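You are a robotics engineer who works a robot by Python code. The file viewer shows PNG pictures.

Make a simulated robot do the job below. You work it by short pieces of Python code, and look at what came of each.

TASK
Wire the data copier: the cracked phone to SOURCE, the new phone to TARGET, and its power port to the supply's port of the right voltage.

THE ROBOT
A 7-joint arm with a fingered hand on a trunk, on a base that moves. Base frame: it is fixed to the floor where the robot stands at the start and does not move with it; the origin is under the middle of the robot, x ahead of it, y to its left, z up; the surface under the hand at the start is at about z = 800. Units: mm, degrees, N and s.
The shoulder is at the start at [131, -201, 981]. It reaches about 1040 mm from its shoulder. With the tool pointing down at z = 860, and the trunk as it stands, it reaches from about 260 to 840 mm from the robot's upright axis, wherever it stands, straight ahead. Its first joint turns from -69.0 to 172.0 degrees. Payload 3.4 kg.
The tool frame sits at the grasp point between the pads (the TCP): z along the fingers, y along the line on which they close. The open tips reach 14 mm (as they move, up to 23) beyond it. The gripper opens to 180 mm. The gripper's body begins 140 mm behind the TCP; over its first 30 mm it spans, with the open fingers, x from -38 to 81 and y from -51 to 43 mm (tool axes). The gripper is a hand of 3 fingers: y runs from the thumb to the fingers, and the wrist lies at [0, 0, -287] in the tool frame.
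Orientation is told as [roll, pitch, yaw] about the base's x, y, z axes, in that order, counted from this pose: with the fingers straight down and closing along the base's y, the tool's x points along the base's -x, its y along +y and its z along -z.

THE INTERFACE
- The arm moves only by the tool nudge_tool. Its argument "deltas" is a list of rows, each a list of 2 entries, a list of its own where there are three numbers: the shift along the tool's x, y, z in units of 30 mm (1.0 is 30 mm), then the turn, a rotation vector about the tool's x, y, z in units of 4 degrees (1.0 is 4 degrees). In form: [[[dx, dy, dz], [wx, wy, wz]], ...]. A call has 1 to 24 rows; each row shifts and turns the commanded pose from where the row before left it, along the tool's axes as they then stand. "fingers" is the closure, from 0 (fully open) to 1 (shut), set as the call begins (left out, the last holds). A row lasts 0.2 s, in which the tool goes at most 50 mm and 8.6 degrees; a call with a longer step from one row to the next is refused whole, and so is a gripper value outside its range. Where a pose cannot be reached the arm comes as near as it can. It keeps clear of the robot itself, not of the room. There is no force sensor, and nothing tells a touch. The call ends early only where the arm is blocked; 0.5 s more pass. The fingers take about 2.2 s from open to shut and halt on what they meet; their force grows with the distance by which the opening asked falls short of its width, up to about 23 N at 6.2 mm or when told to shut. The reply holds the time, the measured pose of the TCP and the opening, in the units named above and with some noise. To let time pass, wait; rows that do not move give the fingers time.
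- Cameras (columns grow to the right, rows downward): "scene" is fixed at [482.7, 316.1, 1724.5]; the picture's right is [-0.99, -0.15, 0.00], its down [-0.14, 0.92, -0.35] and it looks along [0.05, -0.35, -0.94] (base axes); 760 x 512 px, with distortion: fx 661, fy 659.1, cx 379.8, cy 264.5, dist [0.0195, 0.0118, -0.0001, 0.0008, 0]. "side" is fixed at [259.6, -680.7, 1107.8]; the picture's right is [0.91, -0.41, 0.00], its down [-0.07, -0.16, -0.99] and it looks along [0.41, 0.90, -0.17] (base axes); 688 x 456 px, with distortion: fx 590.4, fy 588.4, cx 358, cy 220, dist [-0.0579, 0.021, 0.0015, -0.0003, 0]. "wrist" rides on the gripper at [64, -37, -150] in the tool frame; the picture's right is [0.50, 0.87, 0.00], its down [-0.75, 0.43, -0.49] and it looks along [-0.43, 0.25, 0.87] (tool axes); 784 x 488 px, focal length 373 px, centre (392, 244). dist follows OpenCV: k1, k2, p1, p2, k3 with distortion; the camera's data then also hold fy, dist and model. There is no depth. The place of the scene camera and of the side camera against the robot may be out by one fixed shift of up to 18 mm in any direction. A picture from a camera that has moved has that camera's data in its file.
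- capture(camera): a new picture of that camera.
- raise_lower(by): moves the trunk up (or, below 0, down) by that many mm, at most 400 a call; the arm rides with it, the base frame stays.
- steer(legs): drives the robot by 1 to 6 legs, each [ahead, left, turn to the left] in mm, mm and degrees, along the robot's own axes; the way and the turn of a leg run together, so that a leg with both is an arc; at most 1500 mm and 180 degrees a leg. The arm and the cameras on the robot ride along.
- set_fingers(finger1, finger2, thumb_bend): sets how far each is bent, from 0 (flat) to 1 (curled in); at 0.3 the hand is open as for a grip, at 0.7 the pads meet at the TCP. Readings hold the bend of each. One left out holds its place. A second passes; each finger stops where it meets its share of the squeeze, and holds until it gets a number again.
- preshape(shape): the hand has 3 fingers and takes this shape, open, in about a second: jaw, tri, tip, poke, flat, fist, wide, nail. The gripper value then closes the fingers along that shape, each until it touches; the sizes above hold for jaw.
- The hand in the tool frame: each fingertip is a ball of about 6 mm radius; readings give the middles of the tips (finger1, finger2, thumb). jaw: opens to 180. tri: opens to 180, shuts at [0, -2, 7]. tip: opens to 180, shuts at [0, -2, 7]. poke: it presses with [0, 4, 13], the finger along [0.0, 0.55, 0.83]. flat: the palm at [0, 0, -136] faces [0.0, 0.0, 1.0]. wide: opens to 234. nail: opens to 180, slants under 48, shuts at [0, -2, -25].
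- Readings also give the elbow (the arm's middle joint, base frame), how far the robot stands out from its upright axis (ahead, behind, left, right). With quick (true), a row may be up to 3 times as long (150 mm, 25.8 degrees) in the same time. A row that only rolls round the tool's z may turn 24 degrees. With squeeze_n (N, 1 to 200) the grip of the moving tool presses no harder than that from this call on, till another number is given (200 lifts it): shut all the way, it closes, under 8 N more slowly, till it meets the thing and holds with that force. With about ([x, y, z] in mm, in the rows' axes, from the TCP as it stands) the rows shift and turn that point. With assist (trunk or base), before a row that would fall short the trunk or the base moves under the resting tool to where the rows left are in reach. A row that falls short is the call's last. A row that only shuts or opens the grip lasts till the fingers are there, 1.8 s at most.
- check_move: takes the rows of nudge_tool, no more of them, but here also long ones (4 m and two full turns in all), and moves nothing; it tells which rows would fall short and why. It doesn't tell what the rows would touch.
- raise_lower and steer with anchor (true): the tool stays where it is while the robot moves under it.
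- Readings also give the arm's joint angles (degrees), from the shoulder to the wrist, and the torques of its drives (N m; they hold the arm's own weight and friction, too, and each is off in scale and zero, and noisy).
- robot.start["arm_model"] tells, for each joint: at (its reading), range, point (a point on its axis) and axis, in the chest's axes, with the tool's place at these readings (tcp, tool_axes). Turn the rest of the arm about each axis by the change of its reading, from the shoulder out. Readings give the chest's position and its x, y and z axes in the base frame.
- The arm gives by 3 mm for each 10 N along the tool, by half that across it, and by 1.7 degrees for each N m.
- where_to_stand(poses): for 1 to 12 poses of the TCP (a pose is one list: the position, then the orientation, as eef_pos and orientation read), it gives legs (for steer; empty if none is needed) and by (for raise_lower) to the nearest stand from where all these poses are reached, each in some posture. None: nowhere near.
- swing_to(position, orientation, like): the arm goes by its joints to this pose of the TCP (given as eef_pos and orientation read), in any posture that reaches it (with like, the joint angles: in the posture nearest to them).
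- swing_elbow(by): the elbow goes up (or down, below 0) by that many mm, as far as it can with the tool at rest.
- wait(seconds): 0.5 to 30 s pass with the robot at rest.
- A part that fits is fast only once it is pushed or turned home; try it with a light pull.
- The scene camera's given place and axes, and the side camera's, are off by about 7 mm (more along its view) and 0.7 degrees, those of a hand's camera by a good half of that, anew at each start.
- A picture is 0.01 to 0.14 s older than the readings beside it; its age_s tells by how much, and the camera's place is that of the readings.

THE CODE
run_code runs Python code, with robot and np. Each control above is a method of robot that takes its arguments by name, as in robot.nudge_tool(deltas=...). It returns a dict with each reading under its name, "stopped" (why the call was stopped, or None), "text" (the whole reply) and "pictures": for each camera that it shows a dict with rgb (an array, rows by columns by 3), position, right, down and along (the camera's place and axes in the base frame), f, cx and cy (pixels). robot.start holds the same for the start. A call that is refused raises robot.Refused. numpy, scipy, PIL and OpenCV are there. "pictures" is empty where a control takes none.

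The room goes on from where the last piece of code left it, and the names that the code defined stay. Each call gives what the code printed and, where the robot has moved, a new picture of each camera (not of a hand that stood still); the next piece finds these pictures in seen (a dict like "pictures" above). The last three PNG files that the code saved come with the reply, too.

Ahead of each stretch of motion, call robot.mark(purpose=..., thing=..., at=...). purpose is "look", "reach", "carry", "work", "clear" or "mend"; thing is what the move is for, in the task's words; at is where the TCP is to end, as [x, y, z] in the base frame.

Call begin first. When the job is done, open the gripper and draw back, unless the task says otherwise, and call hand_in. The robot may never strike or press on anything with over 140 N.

Request:
begin()

```text
The code runs in /workdir/runs/start0.
clock: 0.0
eef_pos: [383.3, -223.4, 1043.4]
orientation: [-0.1, 0.0, 0.1]
grip_width: 179.9
shape: jaw
bend: [0.3, 0.3, 0.3]
fingertips: [[82.8, 48.0, 7.1], [-83.6, 48.4, 6.8], [0.5, -95.4, 6.7]]
joint angles: [167.1, 58.6, -97.3, 111.6, -46.7, 115.0, 151.0]
joint torques: [10.9, -9.33, 5.94, -5.87, 0.61, 0.1, -0.03]
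elbow: [264.3, -514.0, 1165.1]
trunk travel left (down, up): [-94.0, 448.0]
robot x, y, heading: [0.5, 2.9, 0.1]
stands out: [496.0, 256.0, 238.0, 593.0]
chest position: [116.1, -5.5, 988.1]
chest axes: [[0.9255, 0.0018, -0.3787], [0.0, 1.0, 0.0048], [0.3787, -0.0044, 0.9255]]
at 0 s; pictures: scene, wrist, side
```

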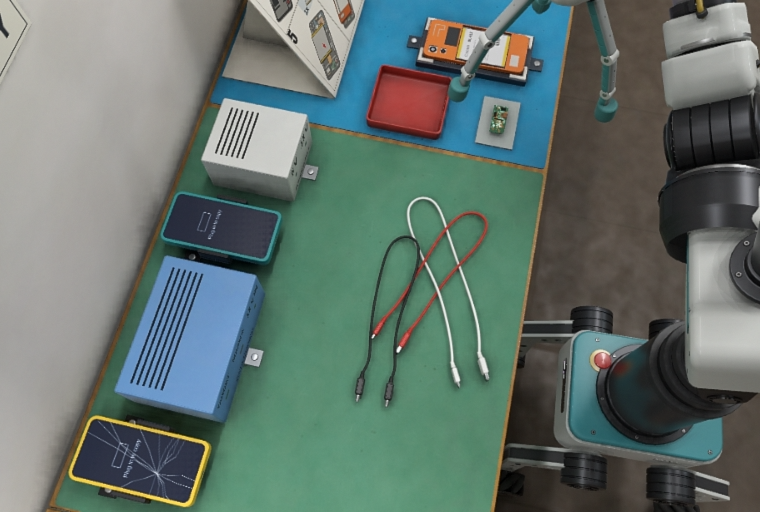

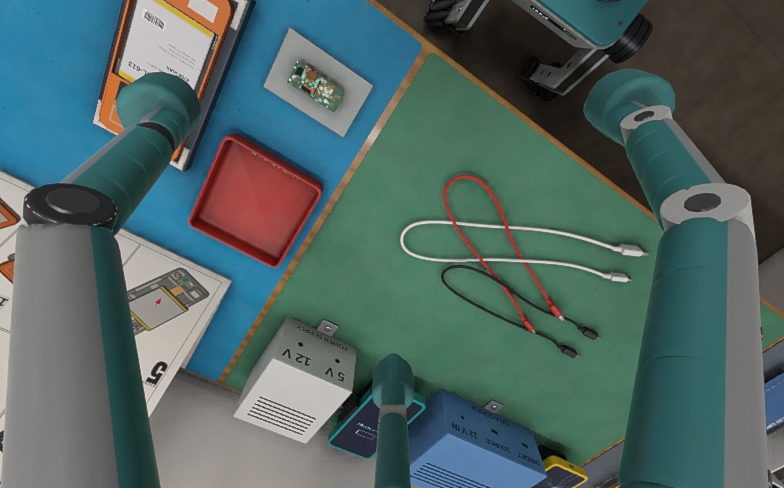

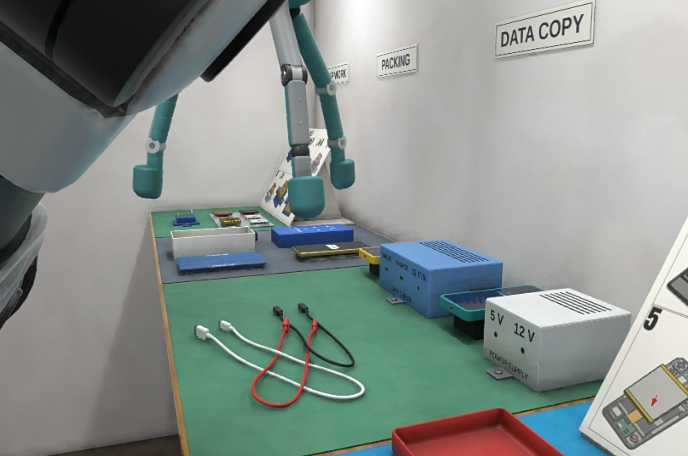

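```python
import numpy as np, cv2, json
from PIL import Image
S=robot.start
print(S.keys())
print(S['arm_model'])
for k,p in S['pictures'].items():
    print(k,{a:(b if a!='rgb' else b.shape) for a,b in p.items()})
def crop(p,x0,y0,x1,y1,s,name,grid=0):
    im=p['rgb'] if isinstance(p,dict) else p
    c=cv2.resize(im[y0:y1,x0:x1],None,fx=s,fy=s,interpolation=cv2.INTER_CUBIC)
    if grid:
        c=c.copy()
        for x in range((x0//grid+1)*grid,x1,grid):
            X=int((x-x0+.5)*s); cv2.line(c,(X,0),(X,8),(255,255,0),1); cv2.putText(c,str(x),(X-12,20),0,0.4,(255,255,0),1)
        for y in range((y0//grid+1)*grid,y1,grid):
            Y=int((y-y0+.5)*s); cv2.line(c,(0,Y),(8,Y),(255,255,0),1); cv2.putText(c,str(y),(10,Y+4),0,0.4,(255,255,0),1)
    Image.fromarray(c).save(name)
P0=S['pictures']
crop(P0['scene'],330,180,520,420,5,'a.png',20)
crop(P0['wrist'],220,290,620,488,3,'b.png',20)
crop(P0['side'],340,220,660,400,4,'c.png',20)
```

```text
dict_keys(['stopped', 'text', 'clock', 'eef_pos', 'orientation', 'grip_width', 'shape', 'bend', 'fingertips', 'joint angles', 'joint torques', 'elbow', 'trunk travel left (down, up)', 'robot x, y, heading', 'stands out', 'chest position', 'chest axes', 'pictures', 'arm_model'])
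{'at': [167.07, 58.61, -97.29, 111.57, -46.7, 115.01, 151.0], 'range': [[-66.0, 170.0], [-23.0, 147.0], [-147.0, 147.0], [2.0, 144.0], [-164.0, 164.0], [-115.0, 115.0], [-172.0, 172.0]], 'point': [[15.4, -121.4, 0.0], [15.3, -196.3, 0.3], [28.3, -294.6, 59.4], [68.7, -507.3, 222.8], [103.8, -436.1, 310.2], [110.1, -211.6, 421.2], [131.0, -212.1, 370.3]], 'axis': [[-0.0018, -1.0, 0.0044], [0.9756, -0.0027, -0.2195], [0.1128, -0.8516, 0.5119], [-0.9438, 0.0692, 0.3231], [0.2474, 0.7963, 0.552], [-0.8067, 0.4848, -0.3378], [0.3817, -0.0088, -0.9242]], 'slides': [False, False, False, False, False, False, False], 'tcp': [219.7, -214.1, 155.7], 'tool_axes': [[-0.9243, 0.0, -0.3817], [0.0034, 1.0, -0.0081], [0.3817, -0.0088, -0.9242]]}
scene {'position': array([ 482.7,  316.1, 1724.5]), 'right': array([-0.988 , -0.1544,  0.    ]), 'down': array([-0.1445,  0.9247, -0.3522]), 'along': array([ 0.0544, -0.348 , -0.9359]), 'f': 661.0, 'cx': 379.8, 'cy': 264.5, 'fy': 659.1, 'dist': array([ 0.0195,  0.0118, -0.0001,  0.0008,  0.    ]), 'model': 'radial', 'age_s': 0.081, 'rgb': (512, 760, 3)}
wrist {'position': array([ 319.6, -261. , 1194.3]), 'right': array([-4.999e-01,  8.661e-01,  7.000e-04]), 'down': array([0.754 , 0.4349, 0.4922]), 'along': array([ 0.426 ,  0.2465, -0.8705]), 'f': 372.7, 'cx': 392.0, 'cy': 244.0, 'age_s': 0.065, 'rgb': (488, 784, 3)}
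side {'position': array([ 259.6, -680.7, 1107.8]), 'right': array([ 0.9112, -0.4119,  0.    ]), 'down': array([-0.0705, -0.1559, -0.9852]), 'along': array([ 0.4058,  0.8978, -0.1711]), 'f': 590.4, 'cx': 358.0, 'cy': 220.0, 'fy': 588.4, 'dist': array([-0.0579,  0.021 ,  0.0015, -0.0003,  0.    ]), 'model': 'radial', 'age_s': 0.082, 'rgb': (456, 688, 3)}
at 0 s; pictures: a.png, b.png, c.png
```

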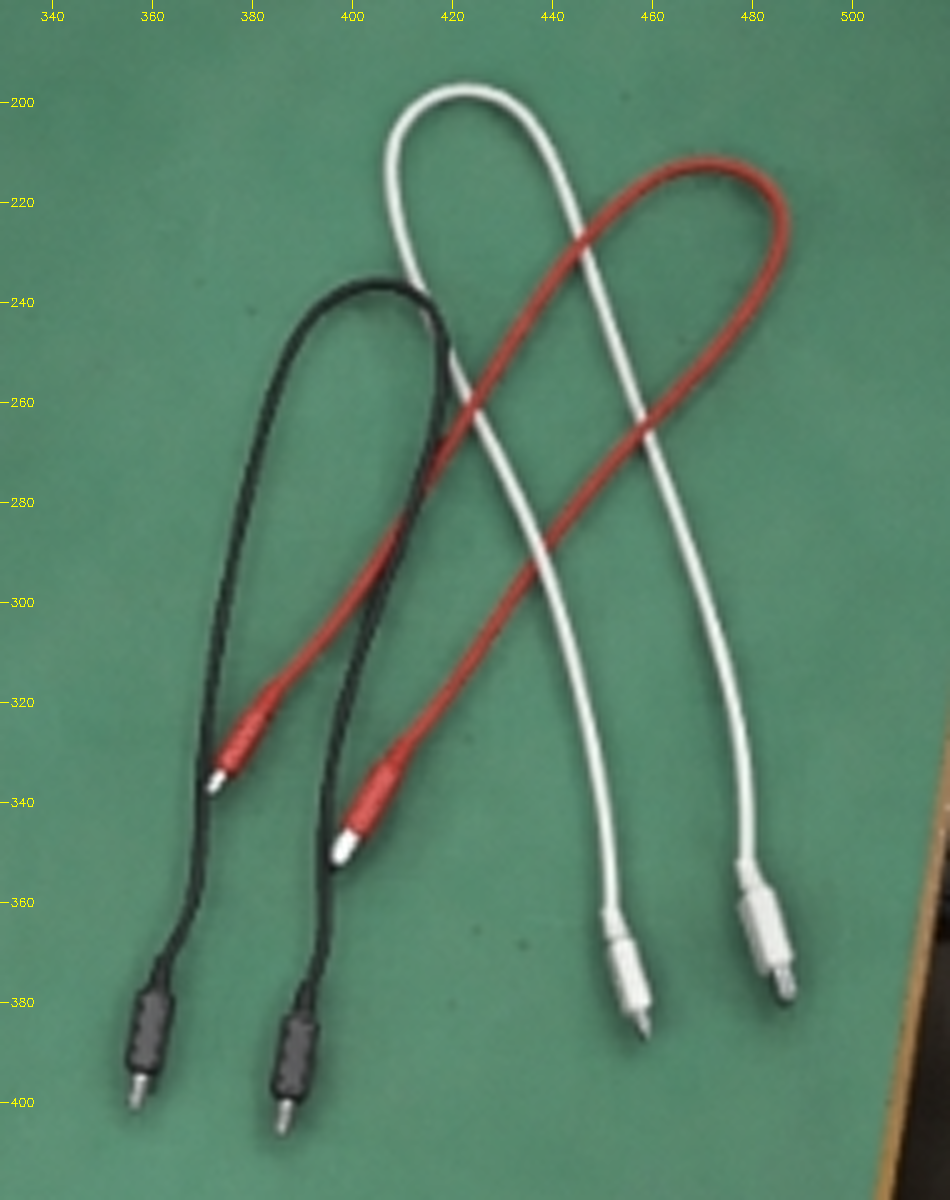

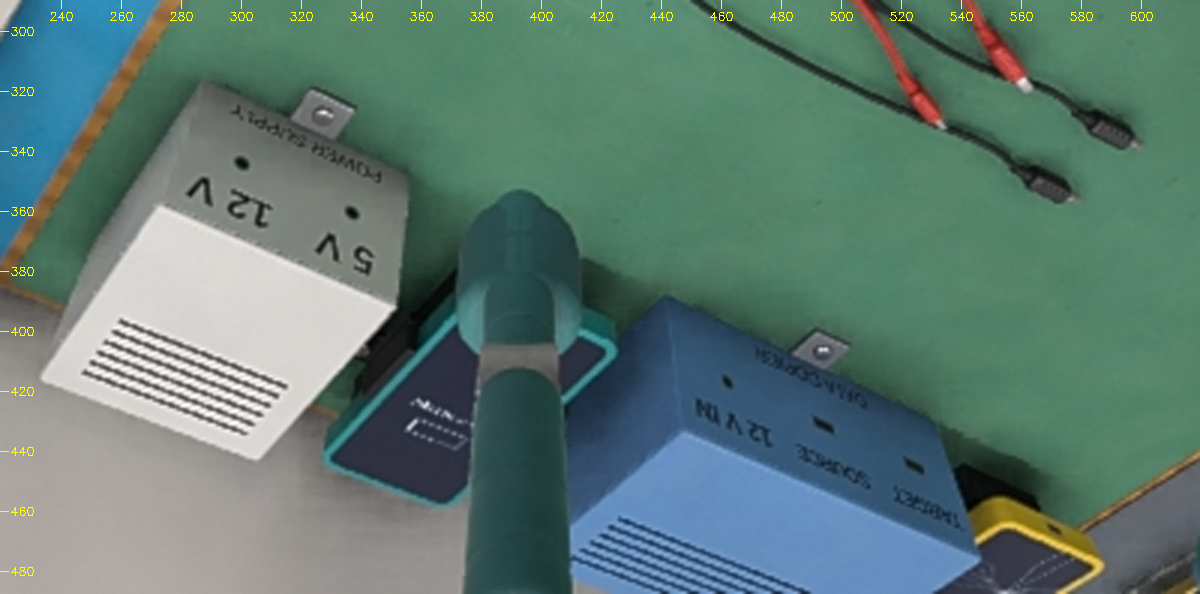

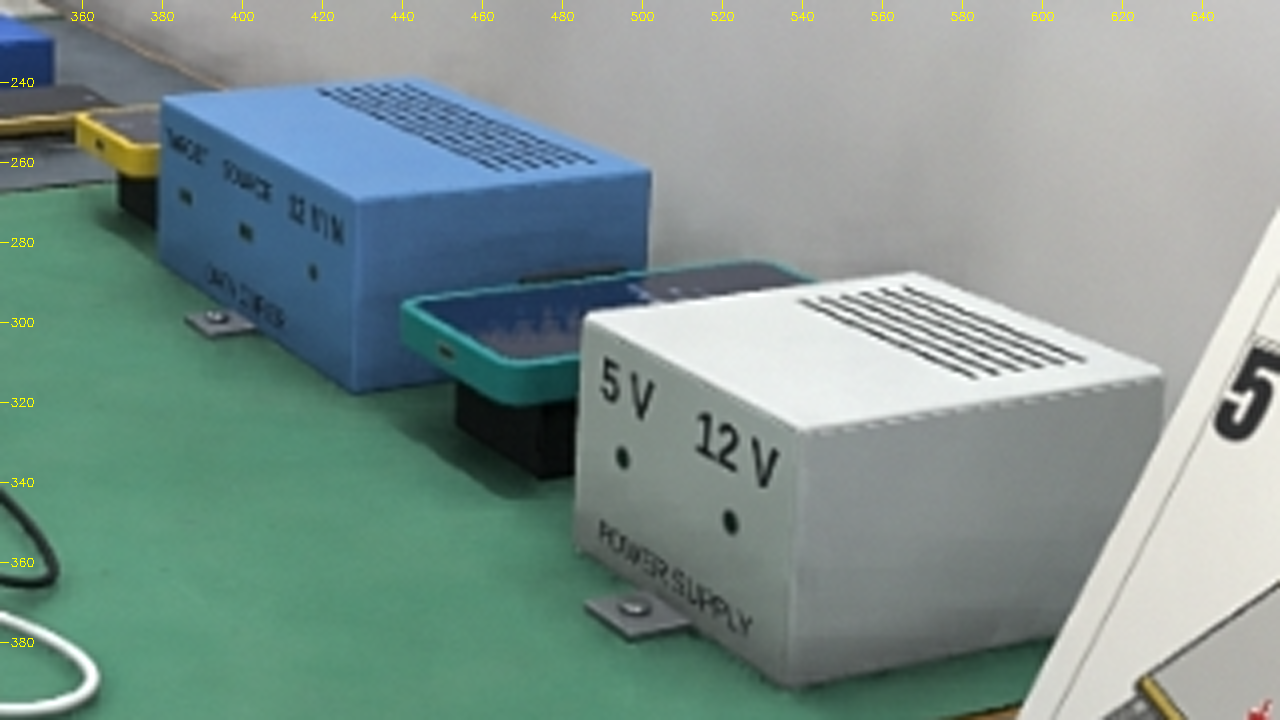

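```python
def cap(cam,n=1):
    ps=[robot.capture(camera=cam)['pictures'][cam] for _ in range(n)]
    p=dict(ps[-1]); p['rgb']=np.clip(np.mean([q['rgb'].astype(float) for q in ps],0)+.5,0,255).astype(np.uint8)
    for k in ['position','right','down','along']:
        p[k]=np.mean([q[k] for q in ps],0)
    return p
r=robot.capture(camera='wrist'); print(r['text']); print(r.keys())
A0={c:cap(c,6) for c in ['scene','side','wrist']}
print(robot.capture(camera='wrist')['clock'] if 'clock' in r else '')
crop(A0['wrist'],500,220,670,380,7,'a.png',20)
crop(A0['side'],180,290,380,420,6,'b.png',20)
crop(A0['scene'],50,80,340,512,3,'c.png',20)
```

```text
taken
dict_keys(['stopped', 'text', 'taken', 'pictures'])
at 0 s; pictures: a.png, b.png, c.png
```

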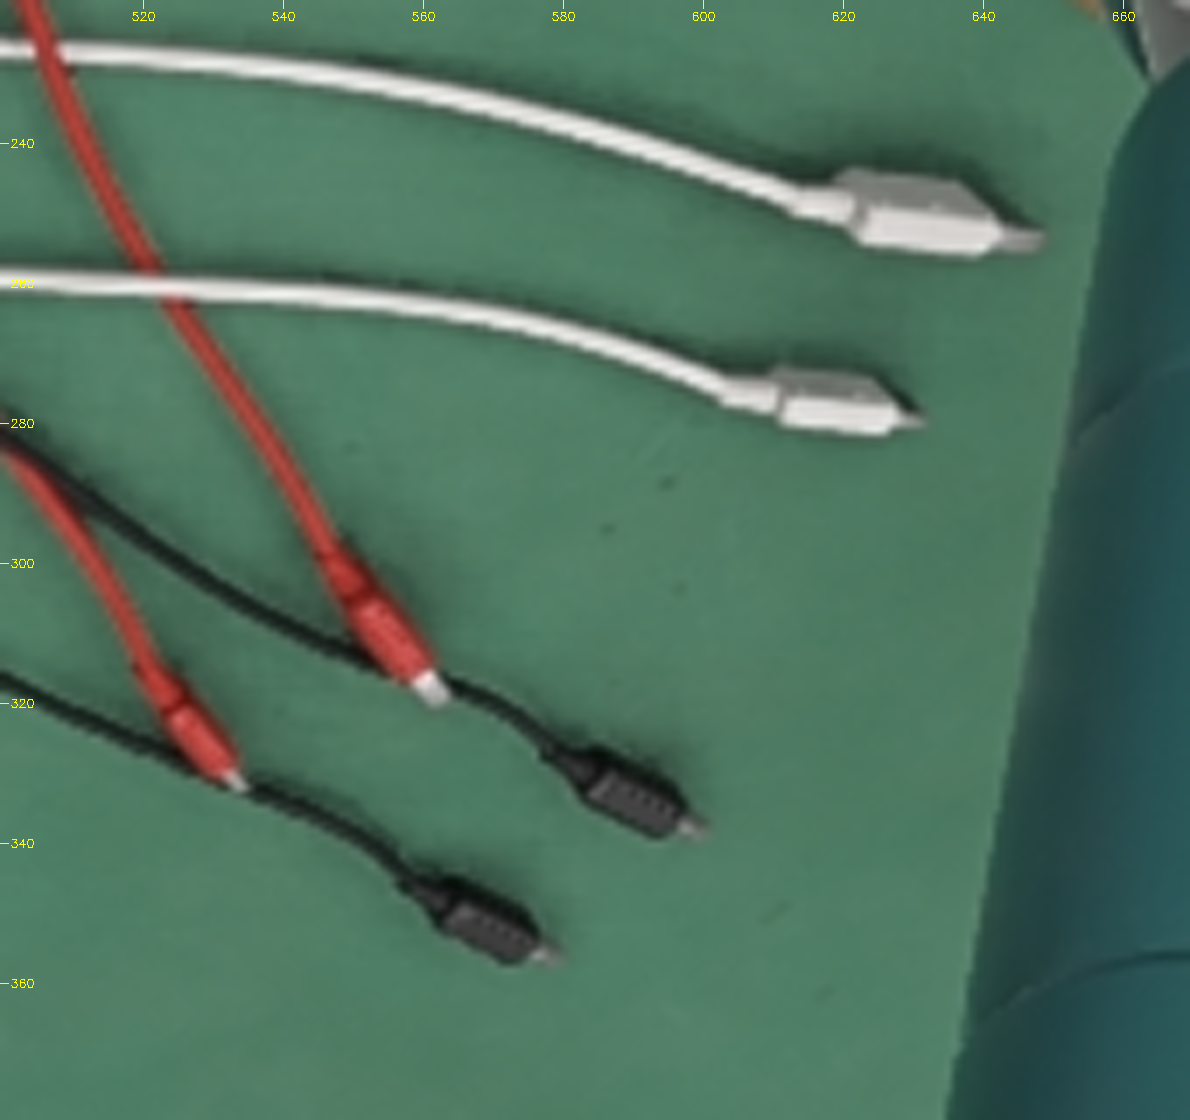

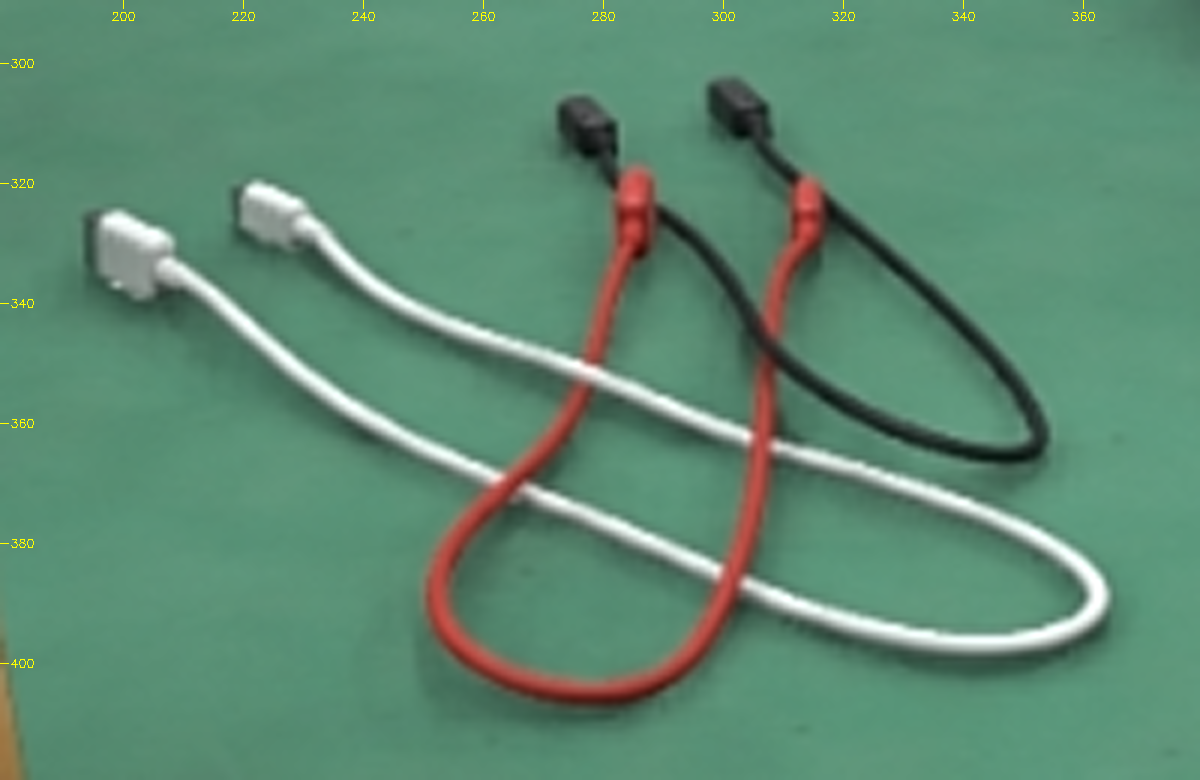

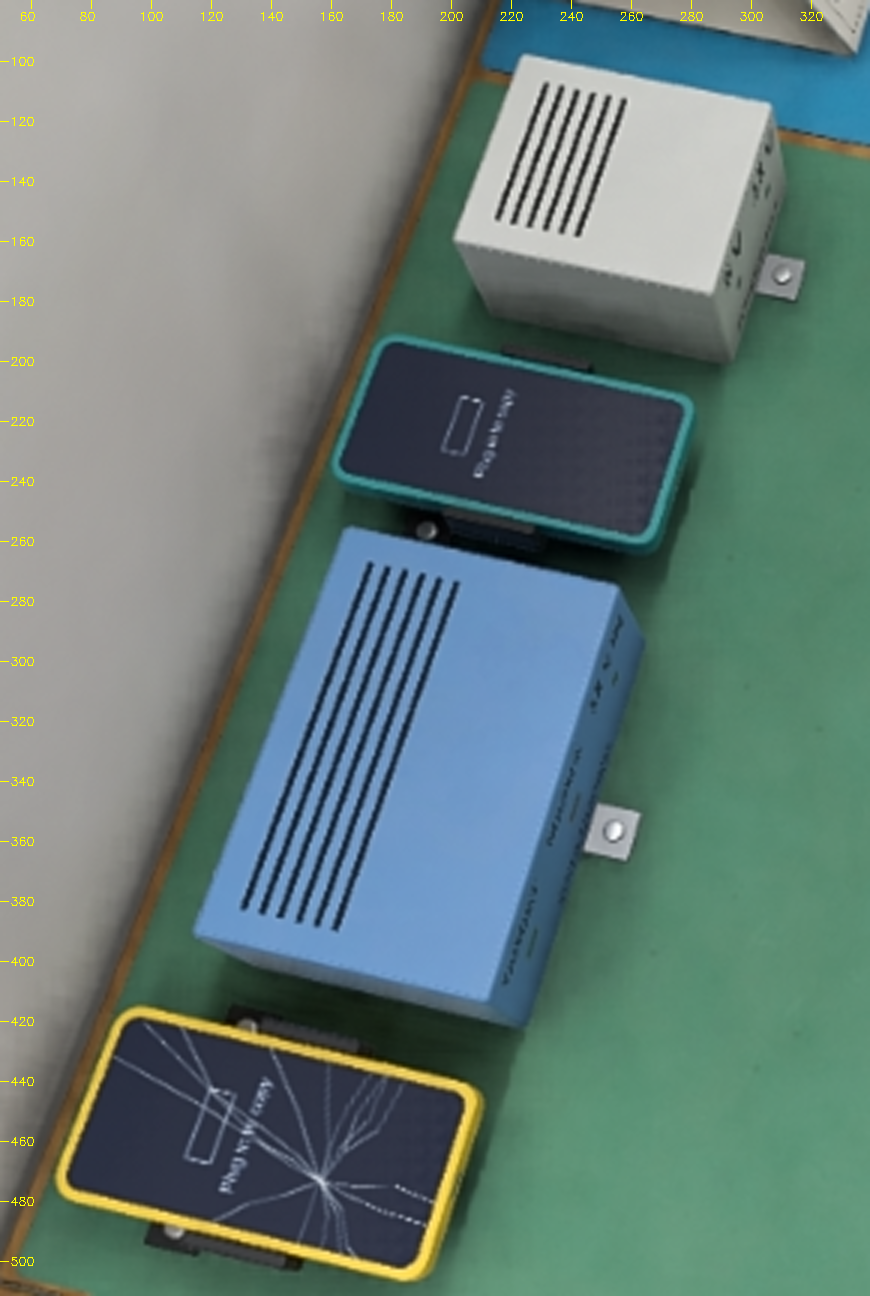

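```python
crop(A0['side'],120,0,380,240,4,'a.png',20)
crop(A0['scene'],420,0,660,160,5,'b.png',20)
crop(A0['wrist'],400,370,610,488,6,'c.png',20)
```

```text
at 0 s; pictures: a.png, b.png, c.png
```

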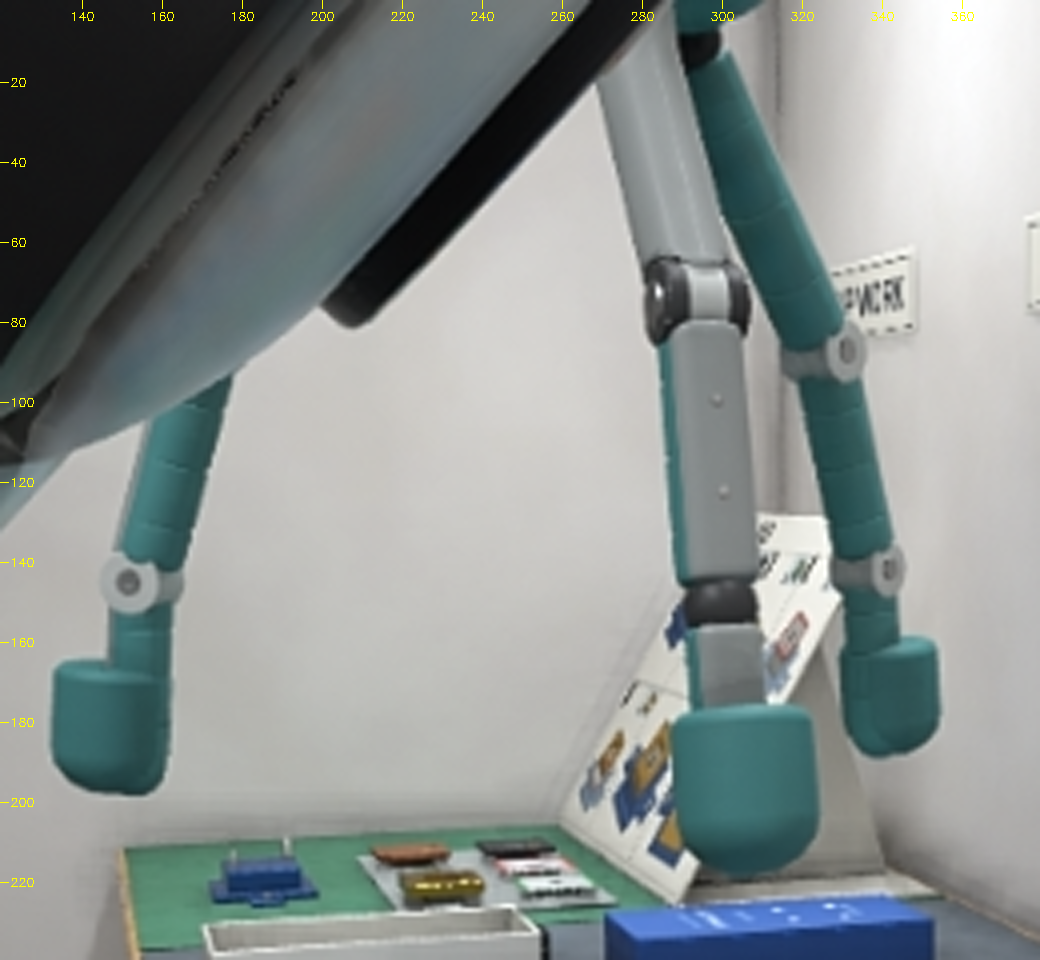

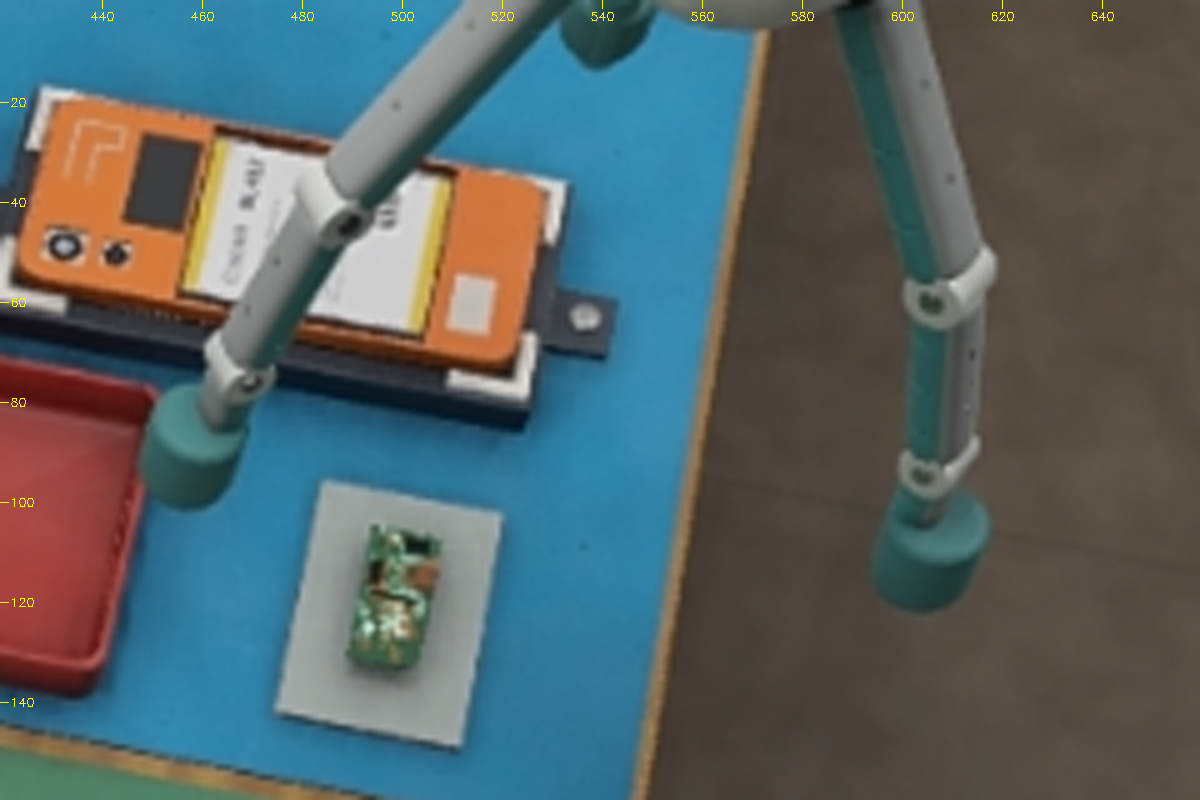

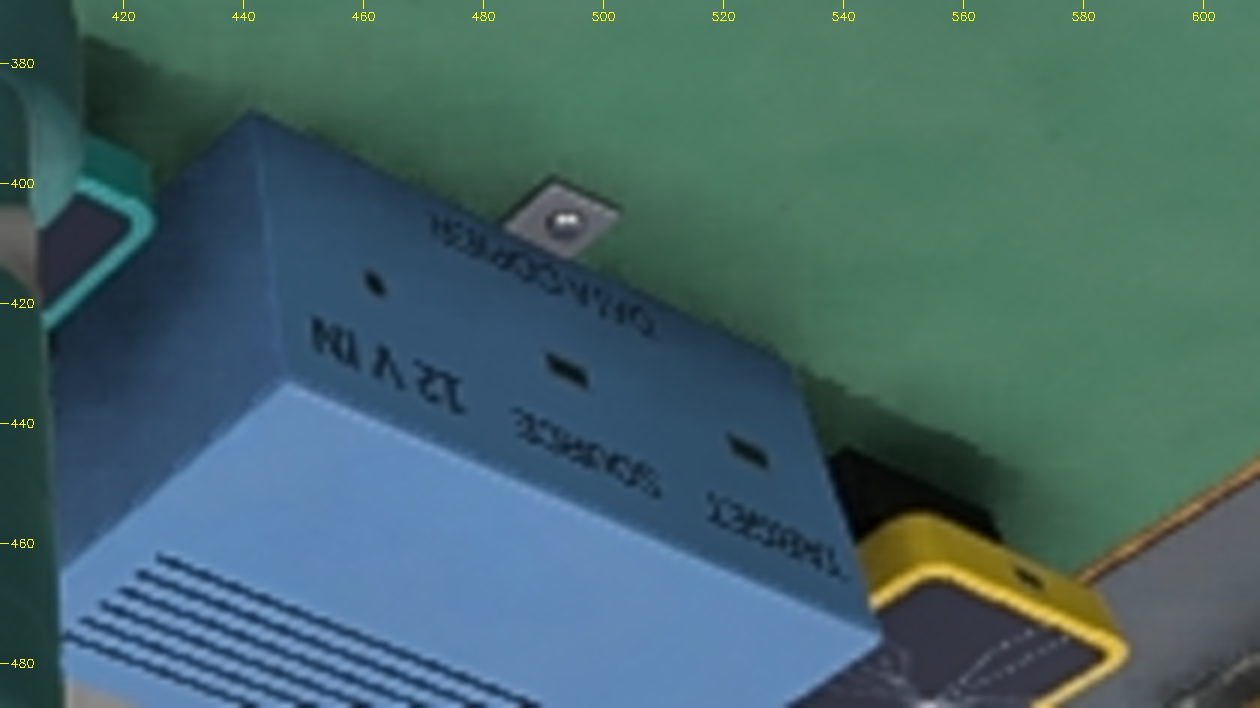

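```python
from scipy.spatial.transform import Rotation as Rot
from scipy.optimize import least_squares
R0=np.diag([-1.,1,-1])
def Rof(o): return Rot.from_euler('xyz',o,degrees=True).as_matrix()@R0
def oof(R): return Rot.from_matrix(R@R0.T).as_euler('xyz',degrees=True)
def camR(p):
    M=np.array([p['right'],p['down'],p['along']]); u,s,vt=np.linalg.svd(M); return u@vt
def Kof(p): return np.array([[p['f'],0,p['cx']],[0,p.get('fy',p['f']),p['cy']],[0,0,1.]])
def proj(p,X):
    X=np.atleast_2d(np.array(X,float)); c=(X-p['position'])@camR(p).T
    uv,_=cv2.projectPoints(c,np.zeros(3),np.zeros(3),Kof(p),np.array(p.get('dist',np.zeros(5)),float))
    return uv[:,0,:]
def ray(p,uv):
    n=cv2.undistortPoints(np.array(uv,float).reshape(-1,1,2),Kof(p),np.array(p.get('dist',np.zeros(5)),float))[:,0,:]
    d=np.c_[n,np.ones(len(n))]@camR(p); d/=np.linalg.norm(d,axis=1)[:,None]
    return d[0] if len(d)==1 else d
def onz(p,uv,z):
    d=ray(p,uv); return p['position']+d*(z-p['position'][2])/d[2]
def onplane(p,uv,P,n):
    d=ray(p,uv); return p['position']+d*np.dot(np.array(P)-p['position'],n)/np.dot(d,n)
def tri(obs):
    A=np.zeros((3,3));b=np.zeros(3)
    for p,uv in obs:
        d=ray(p,uv);M=np.eye(3)-np.outer(d,d);A+=M;b+=M@p['position']
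    X=np.linalg.solve(A,b)
    return X,[np.round(proj(p,X)[0]-uv,1) for p,uv in obs]
np.set_printoptions(precision=2,suppress=True,linewidth=160)
Rs=Rof(S['orientation']); tips=np.array(S['eef_pos'])+np.array(S['fingertips'])@Rs.T
for c in A0: print(c,proj(A0[c],tips))
crop(A0['wrist'],225,300,375,455,7,'a.png',10)
crop(A0['side'],470,270,640,400,7,'b.png',10)
crop(A0['side'],350,230,510,345,7,'c.png',10)
```

```text
scene [[590.82 111.79]
 [454.3   94.62]
 [531.88   9.71]]
side [[150.25 206.66]
 [337.06 195.17]
 [302.13 227.25]]
wrist [[598.75 107.51]
 [393.52 363.25]
 [188.34 107.53]]
at 0 s; pictures: a.png, b.png, c.png
```

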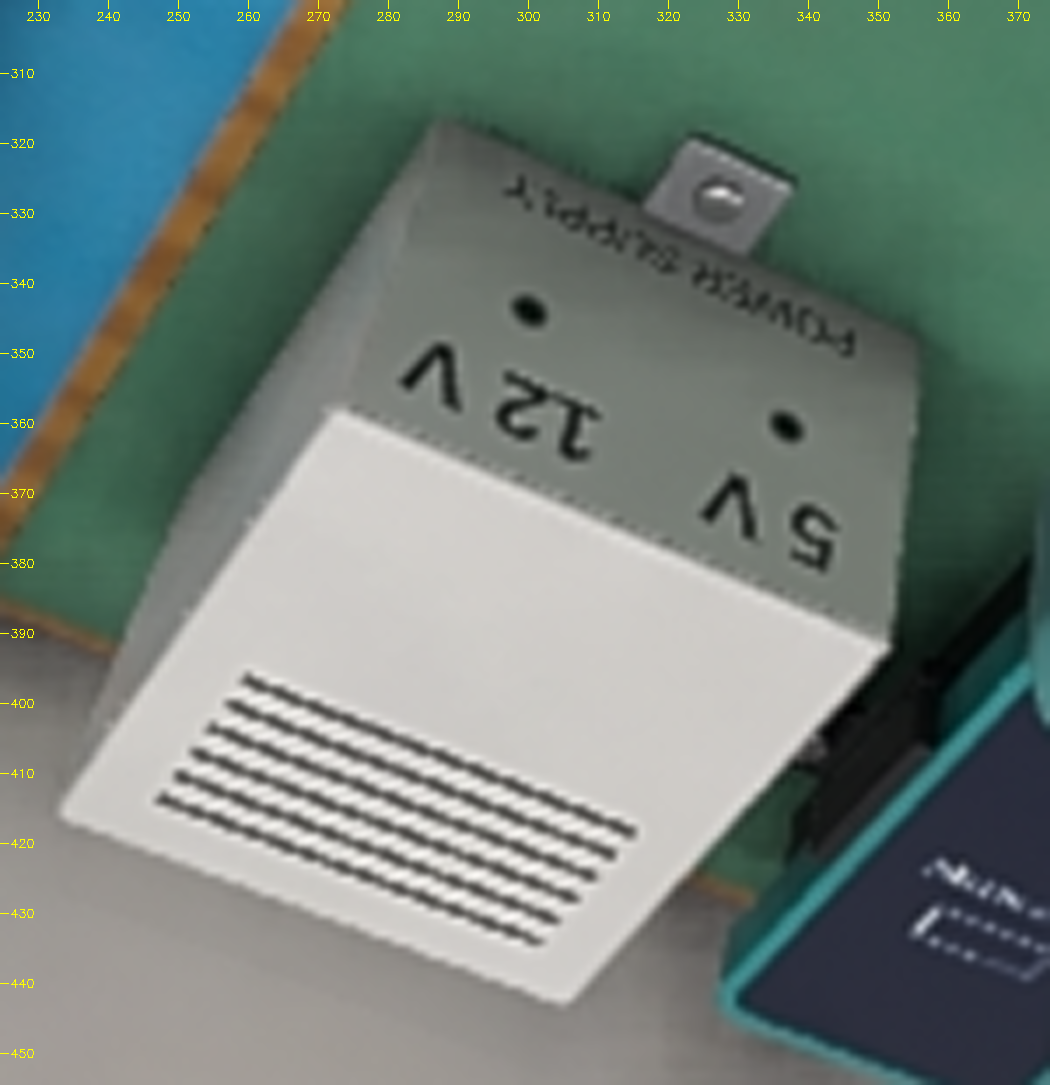

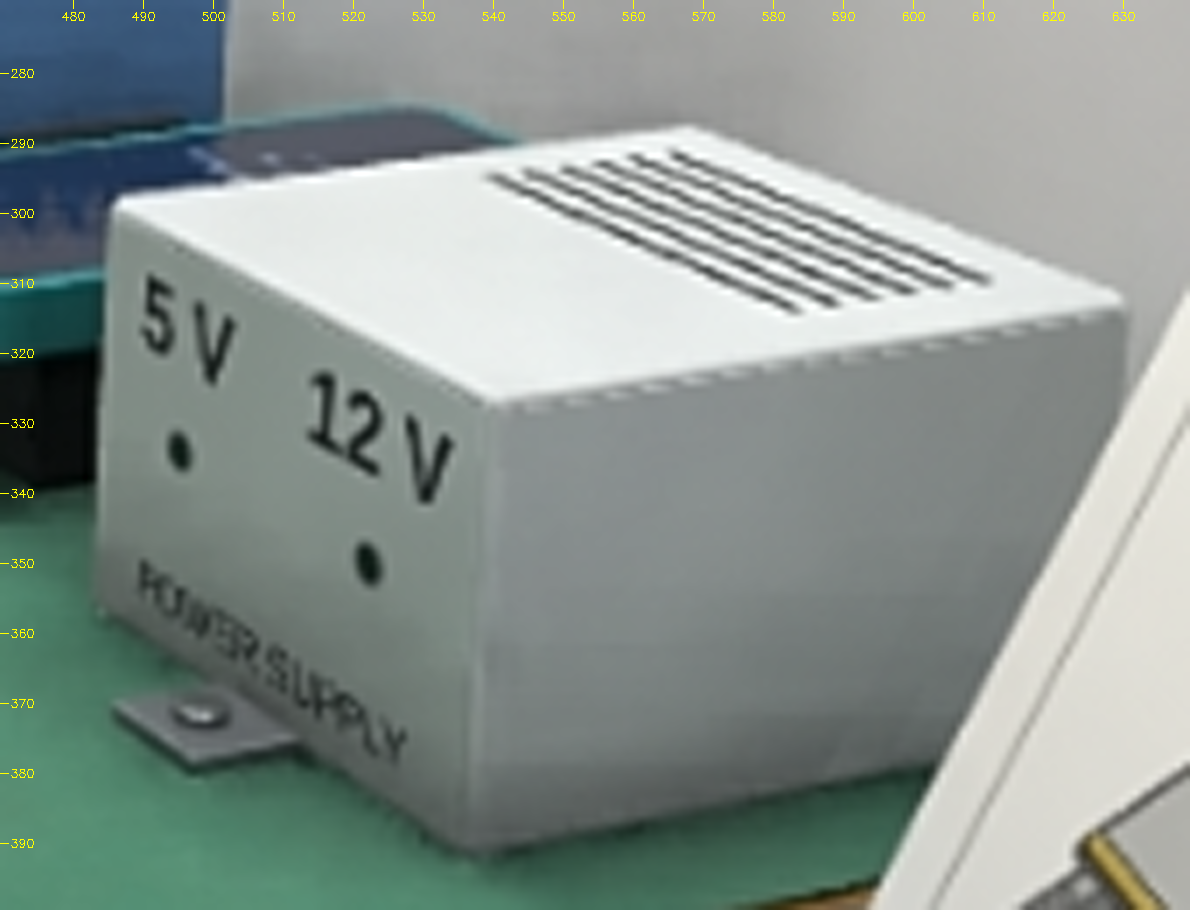

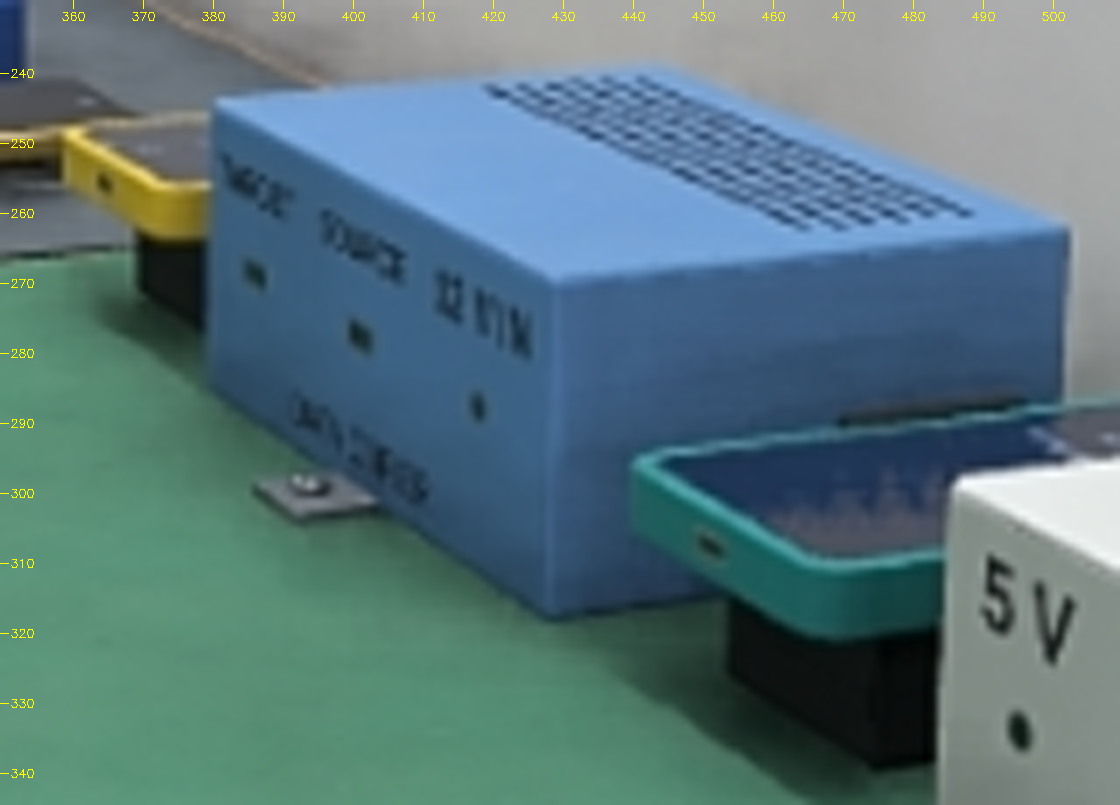

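```python
def cv(x0,y0,s): return lambda X,Y:(x0+X/s-.5,y0+Y/s-.5)
wa=cv(225,300,7); sb=cv(470,270,7); sc=cv(50,80,3); wc=cv(400,370,6); sd=cv(350,230,7); se=cv(330,180,5); we=cv(500,220,7)
OBS={ # name: {pic:uv}
's_tfr':{'w0':wa(334,408),'side':sb(493,404),'scene':sc(772,103)},
's_tfl':{'w0':wa(890,647),'side':sb(113,202),'scene':sc(714,292)},
's_tbr':{'w0':wa(58,815),'side':sb(1127,302),'scene':sc(523,54)},
's_tbl':{'w0':wa(566,1006),'side':sb(688,125),'scene':sc(454,238)},
'p12':{'w0':wa(529,311),'side':sb(369,564)},
'p5':{'w0':wa(786,426),'side':sb(180,451)},
's_screw':{'w0':wa(717,200),'side':sb(202,712),'scene':sc(783,274)},
's_bfr':{'w0':wa(443,116),'side':sb(476,855)},
's_bfl':{'w0':wa(920,337),'side':sb(96,612),'scene':sc(733,362)},
'c_tfr':{'w0':wc(287,382),'side':sd(557,282),'scene':sc(617,584)},
'c_tfl':{'w0':wc(882,635),'side':sd(214,101),'scene':sc(492,1003)},
'c_bfr':{'w0':wc(251,112),'side':sd(549,619),'scene':sc(646,639)},
'c_tbr':{'side':sd(1069,228),'scene':sc(346,526)},
'c_tbl':{'side':sd(660,63),'scene':sc(193,932)},
'pin':{'w0':wc(374,283),'side':sd(478,406)},
'psrc':{'w0':wc(567,370),'side':sd(360,336)},
'ptgt':{'w0':wc(748,451),'side':sd(255,274)},
'c_screw':{'w0':wc(565,222),'side':sd(310,484),'scene':sc(614,831)},
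'pyel':{'w0':wc(1029,578),'side':sd(105,183)},
'k1tip':{'w0':we(562,958),'scene':se(134,1108)},
'k2tip':{'w0':we(708,830),'scene':se(282,1134)},
'rstip':{'w0':we(243,790),'scene':se(211,792)},
'rbtip':{'w0':we(440,702),'scene':se(337,863)},
'dot1':{'w0':we(667,483),'scene':se(522,944)},
'dot2':{'w0':we(607,528),'scene':se(477,931)},
}
PICS={'w0':A0['wrist'],'side':A0['side'],'scene':A0['scene']}
for k,o in OBS.items():
    X,res=tri([(PICS[c],uv) for c,uv in o.items()]); print(k,X,res)
crop(A0['wrist'],160,10,400,280,4,'a.png',20)
crop(A0['scene'],350,50,560,190,5,'b.png',20)
```

```text
s_tfr [ 676.59 -217.6   884.89] [array([-1.9,  3.3]), array([-3.9,  3.6]), array([-0.6, -1.1])]
s_tfl [ 684.12 -110.32  884.7 ] [array([-1.5,  3.8]), array([-3.9,  3.6]), array([-0.8, -1.4])]
s_tbr [ 804.01 -224.99  884.63] [array([-3.1,  3.7]), array([-3.5,  3.6]), array([-0.2, -0.1])]
s_tbl [ 811.65 -118.09  884.79] [array([-2.1,  4.3]), array([-2.6,  3.6]), array([ 0.2, -0.3])]
p12 [ 676.66 -191.98  850.16] [array([-2.7,  3.3]), array([-3.5,  2.9])]
p5 [ 679.38 -139.38  850.58] [array([-2.5,  3.4]), array([-3.4,  2.8])]
s_screw [ 667.75 -162.6   813.66] [array([-0.8,  3.2]), array([-3.8,  3.6]), array([-0.7, -1.5])]
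s_bfr [ 677.94 -218.36  811.55] [array([-2.8,  3.3]), array([-3.9,  3.1])]
s_bfl [ 684.43 -110.62  808.84] [array([-0.9,  2.8]), array([-3.6,  3.1]), array([-0.8, -1.3])]
c_tfr [696.37  41.96 883.13] [array([-1. ,  4.3]), array([-2.6,  3.2]), array([-0.1, -0.8])]
c_tfl [708.56 231.15 882.45] [array([0. , 4.8]), array([-3. ,  3.4]), array([-1.2, -1.8])]
c_bfr [695.99  42.79 808.79] [array([-0.6,  3.5]), array([-3. ,  3.2]), array([-0.6, -1.3])]
c_tbr [824.73  34.31 886.98] [array([-1.6,  0.7]), array([-1.5, -1.3])]
c_tbl [838.33 222.78 887.85] [array([-1.3,  0.5]), array([-1.7, -1.3])]
pin [691.04  66.13 851.75] [array([-2.2,  3.4]), array([-3.1,  2.2])]
psrc [695.05 127.27 851.58] [array([-2.2,  3.4]), array([-3. ,  2.1])]
ptgt [698.7  187.84 851.53] [array([-2.2,  3.4]), array([-3. ,  1.9])]
c_screw [689.23 138.33 811.28] [array([0. , 4.4]), array([-2.5,  3.5]), array([-0.3, -1.4])]
pyel [705.35 289.57 851.61] [array([-2.3,  3.4]), array([-3. ,  1.8])]
k1tip [536.73 178.53 804.51] [array([-0.2,  0.1]), array([0.2, 0.1])]
k2tip [495.65 179.05 804.09] [array([-0.,  0.]), array([0., 0.])]
rstip [530.77  87.38 808.54] [array([ 0.5, -0.3]), array([-0.5, -0.3])]
rbtip [492.83 102.74 811.38] [array([ 0.8, -0.5]), array([-0.8, -0.4])]
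dot1 [437.74 114.87 798.36] [array([ 0.7, -0.4]), array([-0.6, -0.3])]
dot2 [450.96 113.02 798.1 ] [array([ 0.8, -0.5]), array([-0.8, -0.4])]
at 0 s; pictures: a.png, b.png
```

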